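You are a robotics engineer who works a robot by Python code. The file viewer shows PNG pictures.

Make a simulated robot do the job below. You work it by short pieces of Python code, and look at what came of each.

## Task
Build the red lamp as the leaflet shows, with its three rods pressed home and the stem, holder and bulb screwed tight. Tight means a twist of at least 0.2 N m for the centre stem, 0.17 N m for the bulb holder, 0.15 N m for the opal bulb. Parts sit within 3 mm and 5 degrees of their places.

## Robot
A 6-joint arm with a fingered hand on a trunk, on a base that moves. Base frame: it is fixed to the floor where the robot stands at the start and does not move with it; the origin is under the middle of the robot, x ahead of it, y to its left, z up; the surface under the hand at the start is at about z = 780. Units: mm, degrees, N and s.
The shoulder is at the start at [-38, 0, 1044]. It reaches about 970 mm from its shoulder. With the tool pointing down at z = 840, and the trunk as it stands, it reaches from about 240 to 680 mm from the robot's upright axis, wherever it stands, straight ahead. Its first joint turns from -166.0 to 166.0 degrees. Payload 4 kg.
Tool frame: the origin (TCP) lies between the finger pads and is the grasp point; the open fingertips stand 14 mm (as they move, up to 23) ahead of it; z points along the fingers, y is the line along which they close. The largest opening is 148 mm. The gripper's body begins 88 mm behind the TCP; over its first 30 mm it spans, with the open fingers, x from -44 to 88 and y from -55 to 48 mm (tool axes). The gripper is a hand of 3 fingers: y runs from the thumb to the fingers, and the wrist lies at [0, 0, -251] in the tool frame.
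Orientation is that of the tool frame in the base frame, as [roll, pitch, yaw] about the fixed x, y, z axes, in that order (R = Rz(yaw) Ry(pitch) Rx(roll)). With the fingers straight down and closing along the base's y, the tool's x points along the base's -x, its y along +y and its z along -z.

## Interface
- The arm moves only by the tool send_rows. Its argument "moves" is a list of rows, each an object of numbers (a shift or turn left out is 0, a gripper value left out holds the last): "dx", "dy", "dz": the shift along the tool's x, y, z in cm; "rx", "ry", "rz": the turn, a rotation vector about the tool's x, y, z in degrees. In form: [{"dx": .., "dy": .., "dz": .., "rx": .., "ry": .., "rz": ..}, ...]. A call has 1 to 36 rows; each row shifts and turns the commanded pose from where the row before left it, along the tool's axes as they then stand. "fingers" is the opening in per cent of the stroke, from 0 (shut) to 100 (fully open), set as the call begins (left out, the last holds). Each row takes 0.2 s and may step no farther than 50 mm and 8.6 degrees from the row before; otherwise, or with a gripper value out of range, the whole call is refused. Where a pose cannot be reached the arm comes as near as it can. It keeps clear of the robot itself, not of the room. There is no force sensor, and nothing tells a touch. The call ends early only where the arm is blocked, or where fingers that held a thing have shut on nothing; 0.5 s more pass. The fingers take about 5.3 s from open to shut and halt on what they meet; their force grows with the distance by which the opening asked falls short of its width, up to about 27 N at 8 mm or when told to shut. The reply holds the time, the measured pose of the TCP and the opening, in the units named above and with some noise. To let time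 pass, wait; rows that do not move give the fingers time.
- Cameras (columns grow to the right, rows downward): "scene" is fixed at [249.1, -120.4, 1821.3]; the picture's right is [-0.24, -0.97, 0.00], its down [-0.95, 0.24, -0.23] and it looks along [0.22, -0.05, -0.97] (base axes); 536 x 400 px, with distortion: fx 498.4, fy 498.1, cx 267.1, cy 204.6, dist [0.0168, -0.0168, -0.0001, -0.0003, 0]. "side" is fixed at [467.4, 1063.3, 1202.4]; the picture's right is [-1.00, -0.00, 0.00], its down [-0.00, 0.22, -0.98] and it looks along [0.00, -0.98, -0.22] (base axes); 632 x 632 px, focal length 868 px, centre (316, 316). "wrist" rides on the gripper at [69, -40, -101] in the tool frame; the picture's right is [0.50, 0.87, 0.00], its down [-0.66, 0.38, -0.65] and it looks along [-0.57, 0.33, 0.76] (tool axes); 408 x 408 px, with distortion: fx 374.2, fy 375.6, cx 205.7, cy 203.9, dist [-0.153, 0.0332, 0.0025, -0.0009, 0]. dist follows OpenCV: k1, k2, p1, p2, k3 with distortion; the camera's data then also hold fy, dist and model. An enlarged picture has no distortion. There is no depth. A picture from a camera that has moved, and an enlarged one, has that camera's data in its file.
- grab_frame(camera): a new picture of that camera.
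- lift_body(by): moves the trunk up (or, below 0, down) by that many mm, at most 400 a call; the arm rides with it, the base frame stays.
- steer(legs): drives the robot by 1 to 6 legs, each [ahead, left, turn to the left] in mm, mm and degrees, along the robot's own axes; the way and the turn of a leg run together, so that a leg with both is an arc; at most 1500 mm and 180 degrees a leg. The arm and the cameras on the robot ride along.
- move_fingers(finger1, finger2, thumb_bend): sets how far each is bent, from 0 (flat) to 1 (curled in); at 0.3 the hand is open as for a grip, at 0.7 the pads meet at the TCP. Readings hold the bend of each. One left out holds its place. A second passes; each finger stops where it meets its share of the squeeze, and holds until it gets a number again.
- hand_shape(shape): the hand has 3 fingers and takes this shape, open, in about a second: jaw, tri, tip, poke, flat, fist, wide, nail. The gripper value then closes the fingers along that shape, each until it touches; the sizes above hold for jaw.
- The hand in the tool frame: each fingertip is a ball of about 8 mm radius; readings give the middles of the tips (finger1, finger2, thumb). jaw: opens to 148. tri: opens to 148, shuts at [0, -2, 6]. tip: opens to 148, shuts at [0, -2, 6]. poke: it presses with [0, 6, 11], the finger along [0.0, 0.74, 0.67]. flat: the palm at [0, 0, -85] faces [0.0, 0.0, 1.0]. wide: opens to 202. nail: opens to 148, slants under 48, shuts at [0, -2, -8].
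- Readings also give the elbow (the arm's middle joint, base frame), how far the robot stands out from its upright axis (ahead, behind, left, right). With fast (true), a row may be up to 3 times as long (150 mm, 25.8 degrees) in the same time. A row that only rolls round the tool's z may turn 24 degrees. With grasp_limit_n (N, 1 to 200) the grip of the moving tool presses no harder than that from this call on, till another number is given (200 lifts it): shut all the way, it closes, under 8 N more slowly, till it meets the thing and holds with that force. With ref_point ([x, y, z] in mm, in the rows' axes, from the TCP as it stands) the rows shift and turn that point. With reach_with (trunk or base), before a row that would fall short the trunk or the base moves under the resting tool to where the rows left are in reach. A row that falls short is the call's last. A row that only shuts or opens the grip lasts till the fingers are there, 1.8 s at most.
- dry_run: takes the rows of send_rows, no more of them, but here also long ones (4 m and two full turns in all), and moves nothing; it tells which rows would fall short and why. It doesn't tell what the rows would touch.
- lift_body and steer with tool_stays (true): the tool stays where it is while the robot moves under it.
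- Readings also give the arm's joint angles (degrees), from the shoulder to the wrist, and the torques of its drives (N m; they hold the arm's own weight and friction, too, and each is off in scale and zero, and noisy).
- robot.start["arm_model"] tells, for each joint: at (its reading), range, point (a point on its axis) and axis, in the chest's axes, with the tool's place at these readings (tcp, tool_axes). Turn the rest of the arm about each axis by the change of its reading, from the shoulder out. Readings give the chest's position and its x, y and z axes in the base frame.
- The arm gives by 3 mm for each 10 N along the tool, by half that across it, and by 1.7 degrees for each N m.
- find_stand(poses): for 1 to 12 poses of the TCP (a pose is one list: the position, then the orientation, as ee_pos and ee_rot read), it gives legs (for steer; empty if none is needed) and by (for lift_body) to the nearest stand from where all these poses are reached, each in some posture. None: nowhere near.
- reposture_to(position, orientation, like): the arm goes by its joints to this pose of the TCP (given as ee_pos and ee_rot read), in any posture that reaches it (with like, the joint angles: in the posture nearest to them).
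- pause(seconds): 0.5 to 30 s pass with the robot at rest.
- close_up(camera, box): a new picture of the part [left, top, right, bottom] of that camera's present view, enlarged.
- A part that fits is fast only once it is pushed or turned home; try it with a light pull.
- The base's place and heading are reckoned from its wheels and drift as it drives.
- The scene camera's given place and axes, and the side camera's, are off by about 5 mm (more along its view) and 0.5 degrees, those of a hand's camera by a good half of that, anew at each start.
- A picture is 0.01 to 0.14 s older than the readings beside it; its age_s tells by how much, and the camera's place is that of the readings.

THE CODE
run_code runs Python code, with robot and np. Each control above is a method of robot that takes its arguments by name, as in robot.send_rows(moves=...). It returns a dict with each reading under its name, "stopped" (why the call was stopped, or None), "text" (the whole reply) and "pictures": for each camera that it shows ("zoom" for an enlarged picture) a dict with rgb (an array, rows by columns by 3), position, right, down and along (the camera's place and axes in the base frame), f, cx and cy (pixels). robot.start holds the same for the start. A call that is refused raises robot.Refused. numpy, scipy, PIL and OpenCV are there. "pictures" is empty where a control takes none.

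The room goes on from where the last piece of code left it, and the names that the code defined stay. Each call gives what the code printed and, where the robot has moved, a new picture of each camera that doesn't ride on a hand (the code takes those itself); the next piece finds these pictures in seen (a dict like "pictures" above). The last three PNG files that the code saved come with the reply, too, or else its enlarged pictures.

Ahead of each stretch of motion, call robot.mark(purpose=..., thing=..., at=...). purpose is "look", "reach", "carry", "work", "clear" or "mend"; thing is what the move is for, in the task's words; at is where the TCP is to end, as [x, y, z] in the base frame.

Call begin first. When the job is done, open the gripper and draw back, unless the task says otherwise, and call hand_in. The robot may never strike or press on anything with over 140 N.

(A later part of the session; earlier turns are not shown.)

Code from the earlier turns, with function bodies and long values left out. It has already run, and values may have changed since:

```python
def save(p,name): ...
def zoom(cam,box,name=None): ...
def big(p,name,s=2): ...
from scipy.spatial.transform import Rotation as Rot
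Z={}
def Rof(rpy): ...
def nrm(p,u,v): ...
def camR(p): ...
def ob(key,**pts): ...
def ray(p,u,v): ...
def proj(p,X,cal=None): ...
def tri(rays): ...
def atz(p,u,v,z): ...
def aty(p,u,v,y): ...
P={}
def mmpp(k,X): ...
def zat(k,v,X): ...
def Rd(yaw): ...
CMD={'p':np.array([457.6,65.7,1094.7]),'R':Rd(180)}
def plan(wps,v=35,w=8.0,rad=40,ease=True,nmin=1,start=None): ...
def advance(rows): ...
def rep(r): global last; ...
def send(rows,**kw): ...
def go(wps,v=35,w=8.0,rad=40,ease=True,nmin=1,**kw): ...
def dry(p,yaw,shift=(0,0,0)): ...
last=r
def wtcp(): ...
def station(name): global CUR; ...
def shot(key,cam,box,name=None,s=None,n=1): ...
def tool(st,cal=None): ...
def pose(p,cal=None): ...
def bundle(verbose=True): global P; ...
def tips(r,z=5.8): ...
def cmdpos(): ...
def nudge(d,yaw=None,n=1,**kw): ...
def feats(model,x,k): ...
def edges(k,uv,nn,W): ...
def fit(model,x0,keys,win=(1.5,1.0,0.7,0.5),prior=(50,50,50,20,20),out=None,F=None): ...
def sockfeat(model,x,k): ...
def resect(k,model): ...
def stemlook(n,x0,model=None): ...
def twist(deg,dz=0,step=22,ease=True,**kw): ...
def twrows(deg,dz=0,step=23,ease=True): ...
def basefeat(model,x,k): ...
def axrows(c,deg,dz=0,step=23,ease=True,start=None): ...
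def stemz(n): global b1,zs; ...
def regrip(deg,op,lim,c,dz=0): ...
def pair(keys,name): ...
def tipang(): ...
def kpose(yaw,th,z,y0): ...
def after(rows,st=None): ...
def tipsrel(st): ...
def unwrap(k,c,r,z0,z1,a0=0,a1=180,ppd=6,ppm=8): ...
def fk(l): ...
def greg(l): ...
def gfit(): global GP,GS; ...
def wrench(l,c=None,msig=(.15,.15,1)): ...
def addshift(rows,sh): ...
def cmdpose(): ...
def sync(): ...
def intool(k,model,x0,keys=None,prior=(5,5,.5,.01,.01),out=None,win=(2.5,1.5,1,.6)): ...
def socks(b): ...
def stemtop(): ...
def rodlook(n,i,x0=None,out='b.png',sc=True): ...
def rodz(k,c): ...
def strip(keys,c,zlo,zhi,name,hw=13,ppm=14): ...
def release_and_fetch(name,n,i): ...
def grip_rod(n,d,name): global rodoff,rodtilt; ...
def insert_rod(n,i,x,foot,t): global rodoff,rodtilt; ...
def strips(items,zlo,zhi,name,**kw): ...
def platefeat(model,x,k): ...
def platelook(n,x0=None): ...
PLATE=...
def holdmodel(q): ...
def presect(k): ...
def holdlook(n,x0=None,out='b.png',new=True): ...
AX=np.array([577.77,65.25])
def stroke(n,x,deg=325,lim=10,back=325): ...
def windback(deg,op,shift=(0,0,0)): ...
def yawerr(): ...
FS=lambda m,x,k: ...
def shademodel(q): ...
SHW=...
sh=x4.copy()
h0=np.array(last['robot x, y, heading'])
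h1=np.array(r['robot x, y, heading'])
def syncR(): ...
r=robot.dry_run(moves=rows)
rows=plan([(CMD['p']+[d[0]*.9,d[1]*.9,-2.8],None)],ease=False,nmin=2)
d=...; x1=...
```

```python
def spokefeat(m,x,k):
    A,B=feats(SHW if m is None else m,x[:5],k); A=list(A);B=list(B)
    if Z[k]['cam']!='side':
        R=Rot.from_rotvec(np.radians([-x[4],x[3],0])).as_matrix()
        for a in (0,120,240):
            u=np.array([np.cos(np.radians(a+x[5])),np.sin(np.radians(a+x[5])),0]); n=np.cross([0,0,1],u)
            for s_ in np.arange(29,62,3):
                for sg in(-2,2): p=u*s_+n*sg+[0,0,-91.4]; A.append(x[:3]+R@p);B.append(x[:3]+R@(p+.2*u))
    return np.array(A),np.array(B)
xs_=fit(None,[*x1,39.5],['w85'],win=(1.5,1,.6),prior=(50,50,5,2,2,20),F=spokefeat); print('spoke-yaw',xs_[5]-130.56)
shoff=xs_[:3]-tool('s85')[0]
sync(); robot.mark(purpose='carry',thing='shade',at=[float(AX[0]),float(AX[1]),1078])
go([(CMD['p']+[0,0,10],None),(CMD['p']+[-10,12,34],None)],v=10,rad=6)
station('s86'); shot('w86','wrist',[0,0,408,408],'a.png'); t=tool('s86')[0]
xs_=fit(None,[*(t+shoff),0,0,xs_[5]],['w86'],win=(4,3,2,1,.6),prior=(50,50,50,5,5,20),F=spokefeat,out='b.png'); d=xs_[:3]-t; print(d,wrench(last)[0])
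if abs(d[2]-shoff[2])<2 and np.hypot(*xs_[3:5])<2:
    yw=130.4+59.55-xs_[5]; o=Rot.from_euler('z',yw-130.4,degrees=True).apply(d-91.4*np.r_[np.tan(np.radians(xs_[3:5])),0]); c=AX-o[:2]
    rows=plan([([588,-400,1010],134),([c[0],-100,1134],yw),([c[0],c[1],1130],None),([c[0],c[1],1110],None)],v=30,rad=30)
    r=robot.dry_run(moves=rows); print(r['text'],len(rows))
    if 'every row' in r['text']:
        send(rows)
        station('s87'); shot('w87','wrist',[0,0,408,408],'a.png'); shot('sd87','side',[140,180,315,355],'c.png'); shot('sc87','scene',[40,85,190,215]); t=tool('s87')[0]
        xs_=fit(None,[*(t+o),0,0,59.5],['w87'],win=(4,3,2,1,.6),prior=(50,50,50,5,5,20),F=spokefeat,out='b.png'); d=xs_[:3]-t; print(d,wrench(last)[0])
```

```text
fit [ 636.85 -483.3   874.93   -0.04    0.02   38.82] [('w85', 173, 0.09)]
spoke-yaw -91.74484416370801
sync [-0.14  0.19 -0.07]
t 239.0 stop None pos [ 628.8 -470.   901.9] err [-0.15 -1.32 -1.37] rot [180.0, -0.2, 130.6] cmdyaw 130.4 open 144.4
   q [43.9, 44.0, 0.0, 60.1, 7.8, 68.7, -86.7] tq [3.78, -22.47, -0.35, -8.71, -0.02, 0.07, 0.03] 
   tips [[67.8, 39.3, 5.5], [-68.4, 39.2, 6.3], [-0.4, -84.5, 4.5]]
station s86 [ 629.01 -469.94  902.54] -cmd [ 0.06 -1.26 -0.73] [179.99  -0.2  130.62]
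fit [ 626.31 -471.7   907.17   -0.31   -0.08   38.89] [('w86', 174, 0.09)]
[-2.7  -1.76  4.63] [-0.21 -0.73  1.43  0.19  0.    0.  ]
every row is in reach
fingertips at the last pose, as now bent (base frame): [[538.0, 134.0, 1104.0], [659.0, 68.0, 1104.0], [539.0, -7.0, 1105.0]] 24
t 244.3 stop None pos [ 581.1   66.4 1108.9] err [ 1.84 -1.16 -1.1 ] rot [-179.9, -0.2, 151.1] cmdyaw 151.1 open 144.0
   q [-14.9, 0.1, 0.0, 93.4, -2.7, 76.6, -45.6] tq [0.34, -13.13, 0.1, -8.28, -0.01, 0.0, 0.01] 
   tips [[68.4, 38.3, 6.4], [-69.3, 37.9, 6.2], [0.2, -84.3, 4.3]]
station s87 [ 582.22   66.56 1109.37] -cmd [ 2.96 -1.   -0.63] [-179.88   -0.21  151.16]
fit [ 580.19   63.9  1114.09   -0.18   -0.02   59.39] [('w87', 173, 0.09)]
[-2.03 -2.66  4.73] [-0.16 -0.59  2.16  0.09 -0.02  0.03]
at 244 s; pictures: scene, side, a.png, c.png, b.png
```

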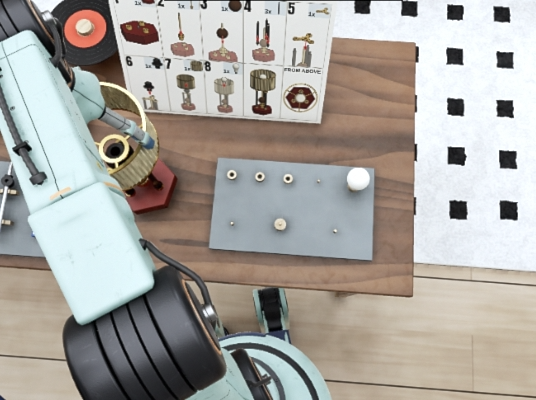

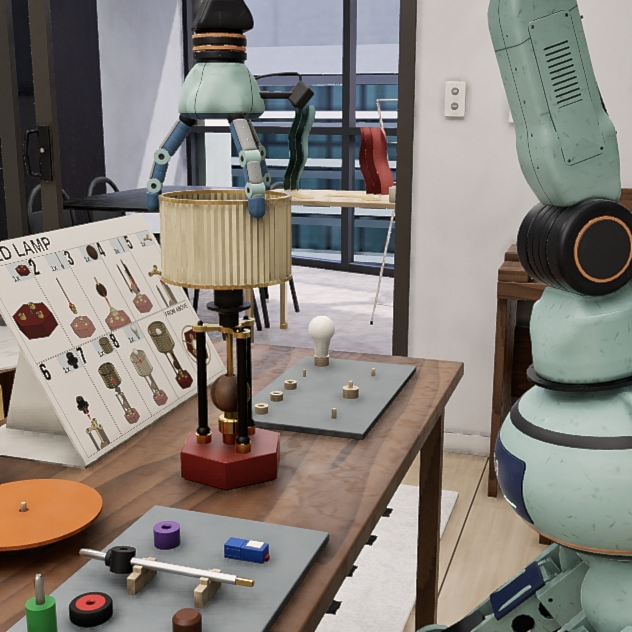

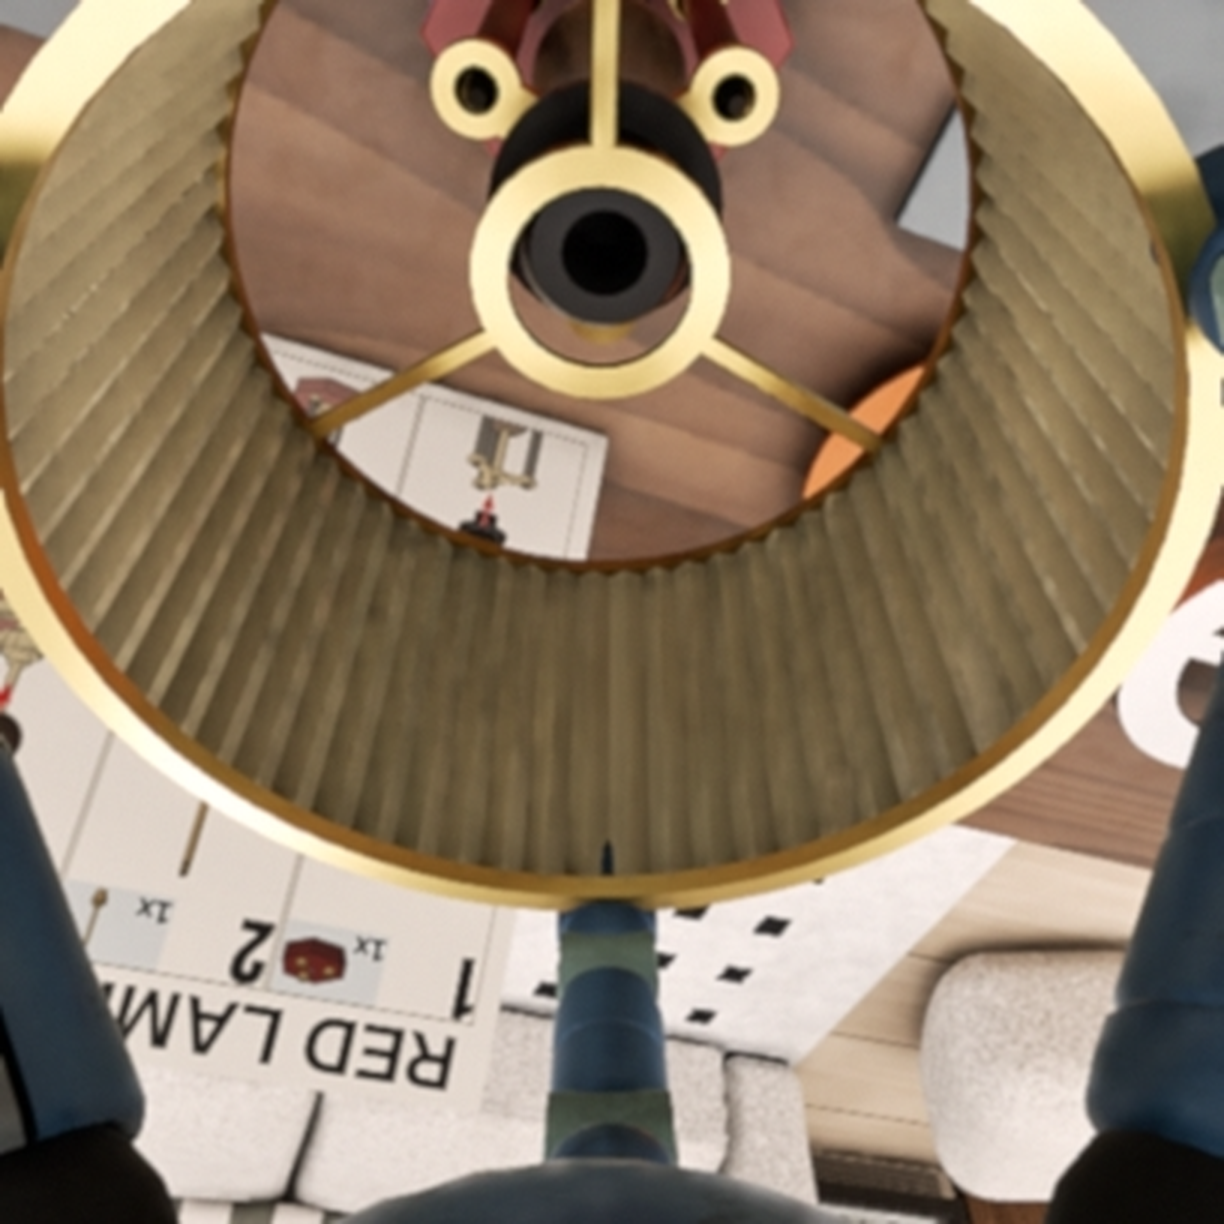

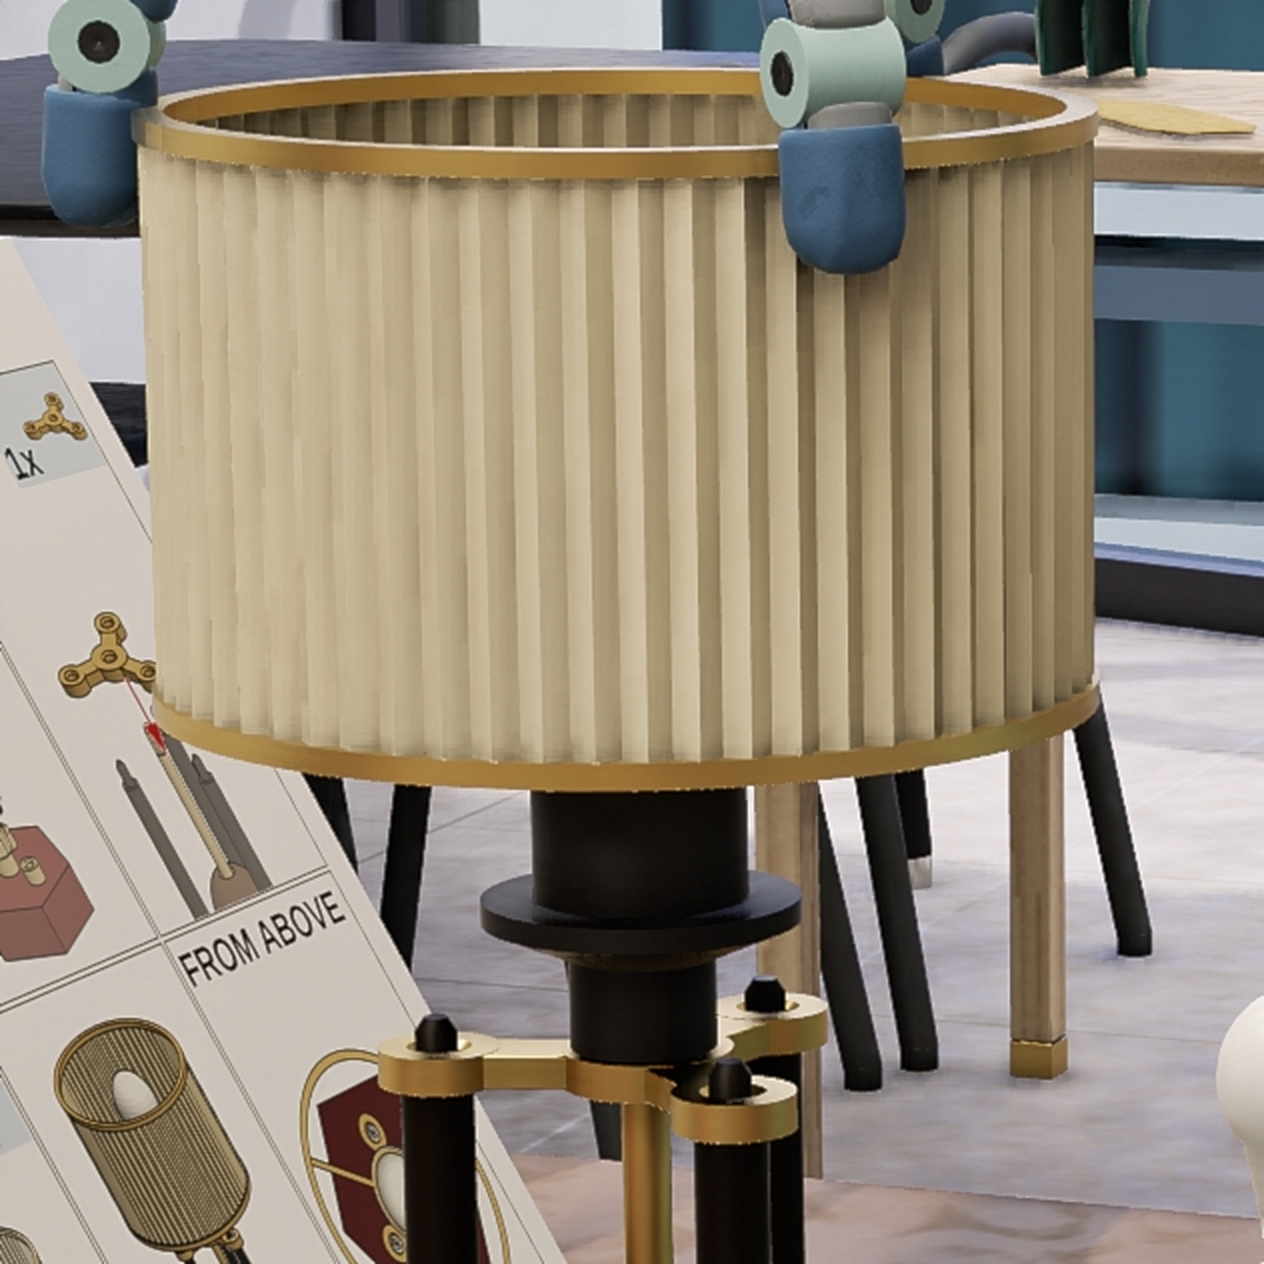

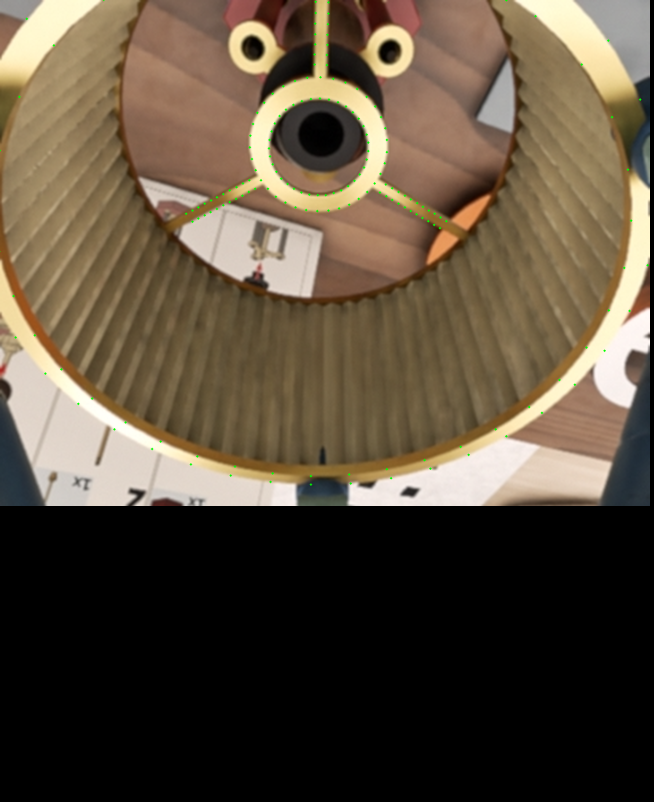

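```python
HT=np.array([577.8,65.3,1012.35])
HTOP=[('circ',15,0,0,350,'wr sc'),('circ',8.92,0,0,350,'wr sc')]
def shlook(n,x0,new=True):
    k=str(n)
    if new: station('s'+k); shot('w'+k,'wrist',[0,0,408,408],'a.png'); shot('sd'+k,'side',[140,180,315,355],'c.png'); shot('sc'+k,'scene',[40,85,190,215])
    shot('wz'+k,'wrist',[125,0,285,160])
    xf=fit(None,x0,['sd'+k,'sc'+k],win=(3,2,1,.6),prior=(50,50,50,5,5,20),F=spokefeat,out='b.png')
    xw=fit(None,xf,['w'+k],win=(3,2,1,.6),prior=(50,50,50,5,5,20),F=spokefeat)
    xp=fit([120,240],PLATE+np.r_[xw[:3]-xf[:3],0,0,0],['wz'+k],win=(2,1.5,1,.6),prior=(5,5,.2,.01,.01,5),F=platefeat)
    xh=fit(HTOP,[*(HT+xw[:3]-xf[:3]),0,0],['wz'+k],win=(2,1.5,1,.6),prior=(5,5,.1,.01,.01))
    bt=lambda x:x[:3]-95.1*np.r_[np.tan(np.radians(x[3:5])),1]
    print('ring bottom - holder top: fixed',bt(xf)-HT,'wrist',bt(xw)-xh[:3],'spoke-plate',xf[5]-PLATE[5],xw[5]-xp[5],'F',wrench(last)[0])
    return xf,(bt(xf)-HT+bt(xw)-xh[:3])/2
xf,e=shlook(87,xs_,new=False)
shot('scFA','scene',[278,72,328,122],'a.png',n=2)
```

```text
fit [ 578.99   64.57 1114.76   -0.14   -0.03   59.28] [('sd87', 94, 0.1), ('sc87', 143, 0.11)]
fit [ 580.19   63.9  1114.09   -0.18   -0.02   59.38] [('w87', 173, 0.09)]
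fit [578.95  64.56 961.26   0.06   0.11  -0.24] [('wz87', 76, 0.11)]
fit [ 579.4    64.99 1011.67    0.     -0.  ] [('wz87', 61, 0.05)]
ring bottom - holder top: fixed [ 1.43 -0.69  7.31] wrist [ 1.09 -1.05  7.31] spoke-plate 59.600798544018694 59.62368071029574 F [-0.16 -0.59  2.16  0.09 -0.02  0.03]
at 244 s; pictures: b.png, a.png
```

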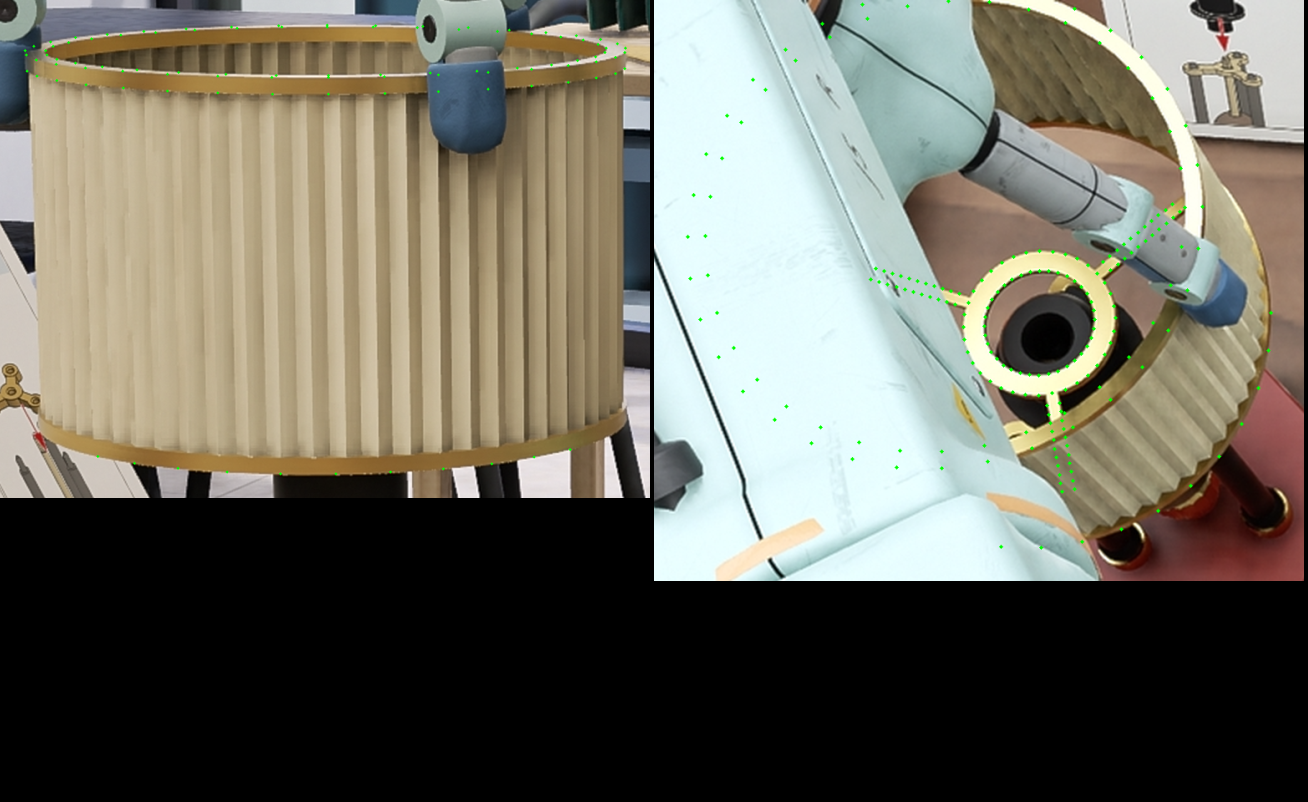

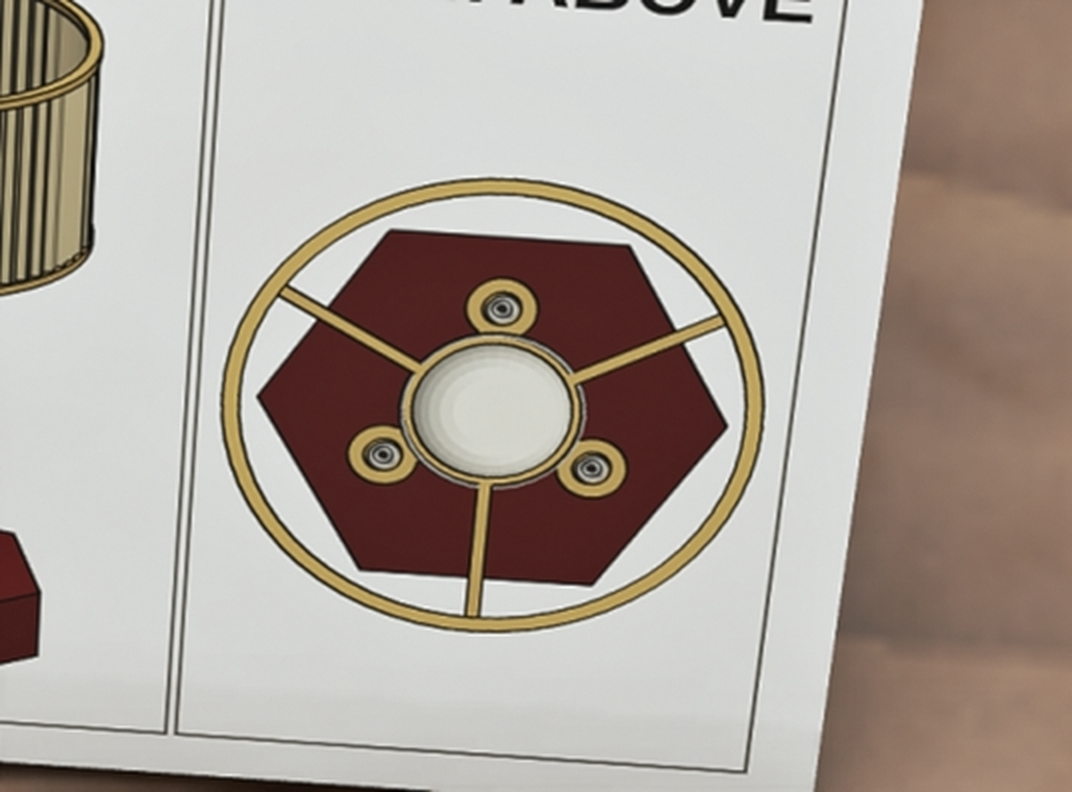

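```python
sync(); p0=CMD['p']+np.r_[-.7*e[:2],0]; yw=151.1+0.35
go([(p0+[0,0,-5],yw),(p0+[0,0,-16],None)],v=3.6,rad=1.5,ease=False)
xf,e=shlook(88,[*HT[:2],xf[2]-16,0,0,59.6])
if e[2]<-6.5 and np.hypot(*e[:2])<1.5 and np.hypot(*xf[3:5])<1.5:
    sync(); p0=CMD['p']+np.r_[-.7*(xf[:2]-HT[:2]),0]
    go([(p0+[0,0,-3],None),(p0+[0,0,-25-e[2]-1.3],None)],v=3.6,rad=1.5,ease=False)
    xf,e=shlook(89,[*HT[:2],1082.4,0,0,59.6])
```

```text
sync [-0.03 -0.42  0.5 ]
t 245.8 stop None pos [ 578.9   66.5 1093.1] err [ 0.54 -1.25 -1.4 ] rot [-180.0, -0.2, 151.5] cmdyaw 151.5 open 143.7
   q [-14.8, 0.2, 0.0, 96.0, -2.7, 73.9, -46.0] tq [-0.1, -11.95, -0.22, -7.39, -0.1, -0.12, 0.06] 
   tips [[68.4, 38.3, 6.4], [-69.3, 37.9, 6.2], [0.2, -84.3, 4.3]]
station s88 [ 579.19   66.7  1093.42] -cmd [ 0.83 -1.05 -1.08] [-179.99   -0.2   151.47]
fit [ 577.1    64.72 1098.68   -0.2    -0.09   59.63] [('sd88', 95, 0.06), ('sc88', 148, 0.13)]
fit [ 577.27   64.11 1098.21   -0.25   -0.17   59.64] [('w88', 174, 0.13)]
fit [577.99  64.76 961.46   0.06   0.11  -0.47] [('wz88', 84, 0.1)]
fit [ 578.36   65.13 1011.88   -0.      0.  ] [('wz88', 70, 0.04)]
ring bottom - holder top: fixed [-0.37 -0.43 -8.77] wrist [-0.68 -0.73 -8.77] spoke-plate 59.951473895164376 60.105752846944604 F [ 0.12 -0.15 -0.54 -0.06 -0.08 -0.01]
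sync [-0.07 -0.   -0.  ]
t 247.3 stop None pos [ 579.    68.5 1078.9] err [0.23 0.34 1.93] rot [-180.0, -0.2, 151.5] cmdyaw 151.5 open 143.7
   q [-14.8, 0.8, 0.0, 98.0, -2.8, 71.4, -45.9] tq [-0.29, -11.16, 0.1, -7.94, -0.07, -0.01, 0.05] 
   tips [[68.4, 38.3, 6.4], [-69.3, 37.9, 6.2], [0.2, -84.3, 4.3]]
station s89 [ 579.7    67.79 1078.29] -cmd [ 0.93 -0.37  1.33] [-179.92   -0.19  151.52]
fit [ 577.39   65.21 1082.68   -0.17   -0.07   60.04] [('sd89', 92, 0.05), ('sc89', 146, 0.14)]
fit [ 577.83   65.23 1083.22   -0.2    -0.08   59.7 ] [('w89', 157, 0.16)]
fit [578.15  65.19 962.47   0.06   0.11  -0.42] [('wz89', 83, 0.11)]
fit [ 578.44   65.58 1012.89   -0.     -0.  ] [('wz89', 69, 0.03)]
ring bottom - holder top: fixed [ -0.12   0.02 -24.77] wrist [ -0.29  -0.22 -24.77] spoke-plate 60.36575138528286 60.12043973640215 F [ 0.83  0.31 -0.9  -0.15  0.15  0.01]
at 247 s; pictures: scene, side, a.png, c.png, b.png
```

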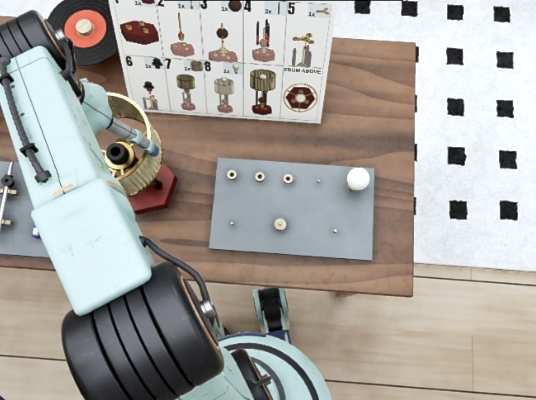

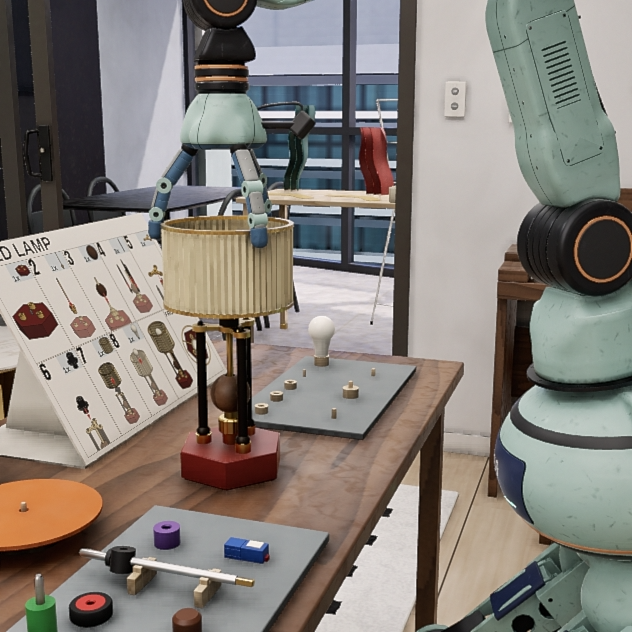

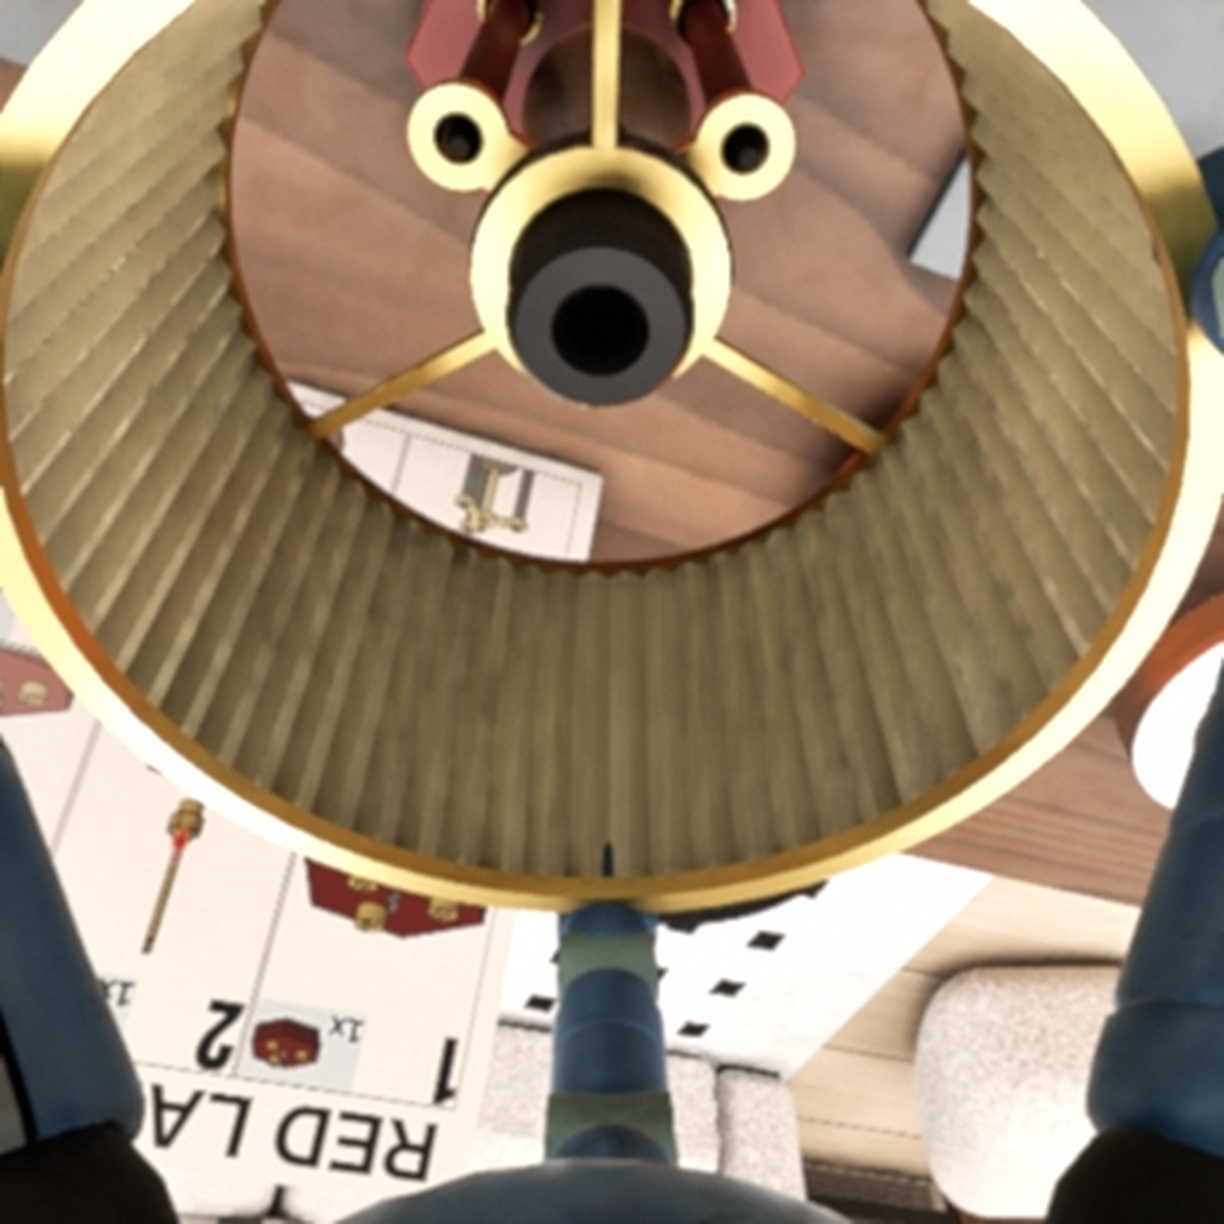

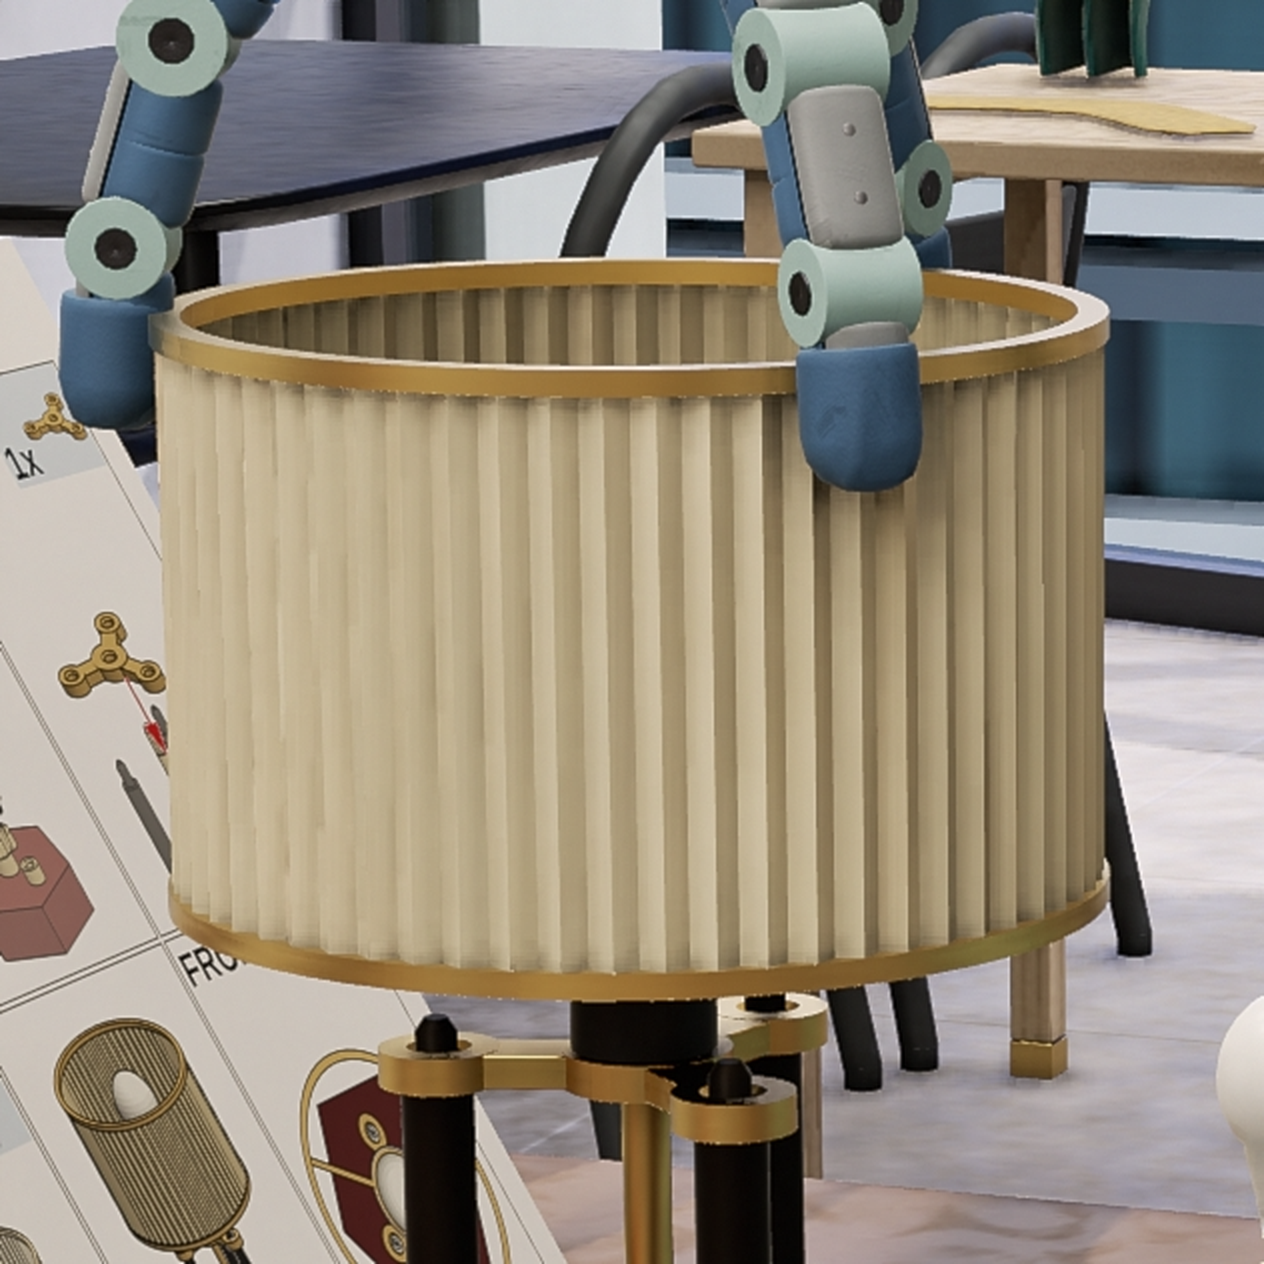

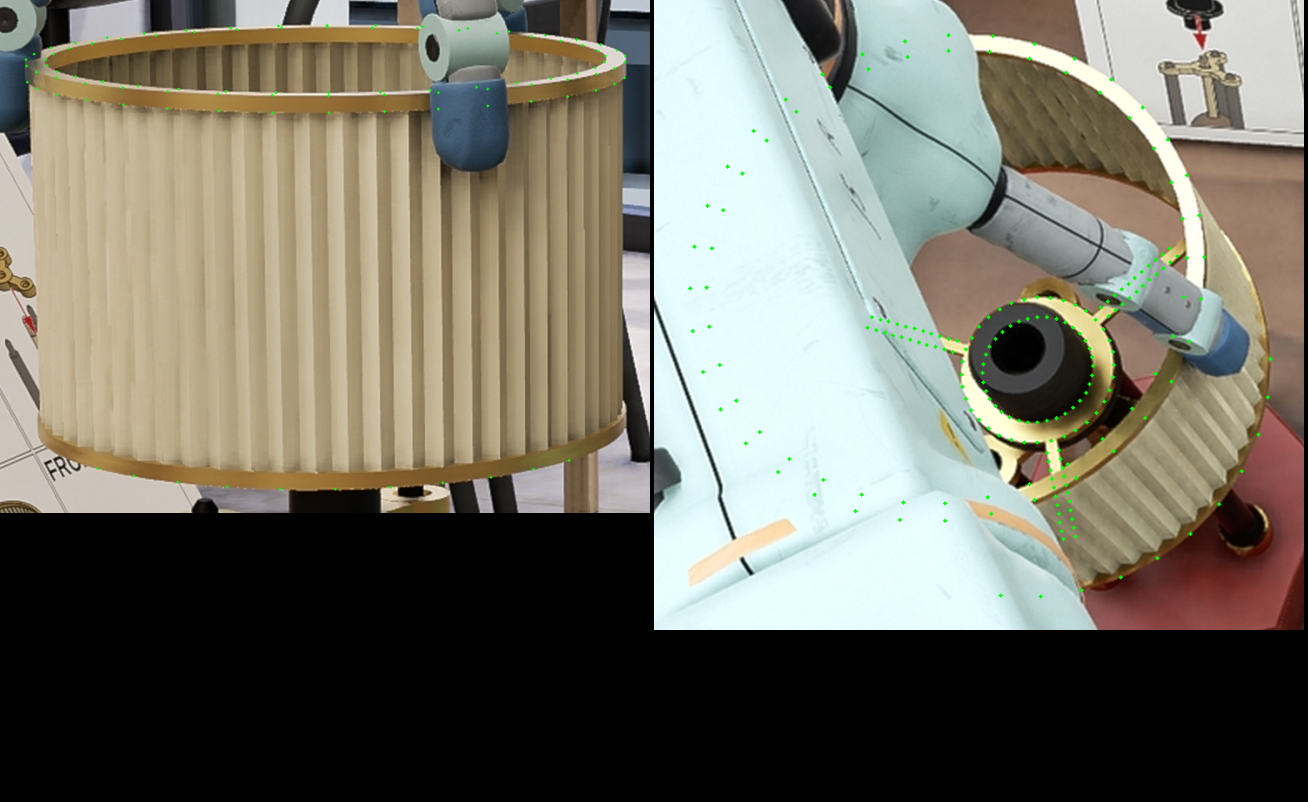

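```python
shot('sdBu','side',[285,305,360,380],'c.png',n=3); shot('scBu','scene',[322,152,394,207],n=3)
BULB=[('sph',22.45,0,'si sc wr')]
r=fit(None,[*P['bulb'],0,0,22.45],['sdBu','scBu'],win=(2,1,.6,.5),prior=(50,50,50,.01,.01,5),F=lambda m,x,k:feats([('sph',x[5],0,'si sc wr')],x[:5],k)); bu=r[:5]; BULB=[('sph',r[5],0,'si sc wr')]
robot.mark(purpose='clear',thing='shade',at=[float(CMD['p'][0]),float(CMD['p'][1]),1112])
sync()
send([{'dx':0}]*3+plan([(CMD['p']+[0,0,34],None)],v=14),fingers=87)
if last['opening']>165 and not last['stopped']:
    sync(); robot.mark(purpose='reach',thing='opal bulb',at=[float(bu[0]),float(bu[1]),858.5])
    go([([560,-110,1125],160),([bu[0],bu[1],960],180),([bu[0],bu[1],896],None)],v=32,rad=40,fingers=31)
    station('s90'); shot('w90','wrist',[0,0,408,408],'a.png'); shot('sd90','side',[140,180,315,355],n=2); shot('sc90','scene',[40,85,190,215],n=2); shot('sdBu90','side',[265,265,380,380])
    SHP=fit(None,xf,['sd90','sc90'],win=(2,1,.6),prior=(50,50,50,5,5,20),F=spokefeat)
    xx=fit(BULB,bu,['w90','sdBu90'],win=(4,2.5,1.5,1,.6),prior=(50,50,50,.1,.1),out='b.png'); d=xx[:3]-tool('s90')[0]; print('bulb - tcp',d)
```

```text
fit [ 468.74 -361.97  852.55    0.      0.     22.45] [('sdBu', 53, 0.06), ('scBu', 70, 0.06)]
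sync [-0.09 -0.01  0.13]
t 250.3 stop None pos [ 580.3   67.6 1110.3] err [ 1.61 -0.55 -0.8 ] rot [-180.0, -0.2, 151.5] cmdyaw 151.5 open 175.5
   q [-15.1, -0.2, 0.0, 93.7, -2.7, 76.6, -45.9] tq [-0.2, -12.1, -0.14, -8.43, -0.04, 0.02, 0.0] 
   tips [[83.0, 48.0, -3.4], [-83.6, 48.3, -3.0], [-0.6, -96.6, -3.4]]
sync [-0.06  0.13 -0.5 ]
t 254.8 stop None pos [ 469.7 -360.7  896.8] err [0.96 1.27 0.8 ] rot [-179.9, 0.0, 179.8] cmdyaw 180.0 open 62.0
   q [47.6, 17.6, 0.0, 110.8, 10.7, 45.0, -144.3] tq [2.48, -14.88, -0.2, -6.52, 0.02, -0.05, 0.09] 
   tips [[34.2, 18.7, 5.9], [-33.3, 18.9, 6.1], [0.8, -38.8, 5.7]]
station s90 [ 469.8  -360.33  896.6 ] -cmd [1.06 1.64 0.6 ] [-179.95   -0.09  179.83]
fit [ 577.74   65.36 1082.63    0.03    0.09   59.38] [('sd90', 99, 0.05), ('sc90', 204, 0.11)]
fit [ 469.04 -361.39  852.85   -0.      0.  ] [('w90', 68, 0.11), ('sdBu90', 55, 0.1)]
bulb - tcp [ -0.76  -1.06 -43.75]
at 255 s; pictures: scene, side, c.png, a.png, b.png
```

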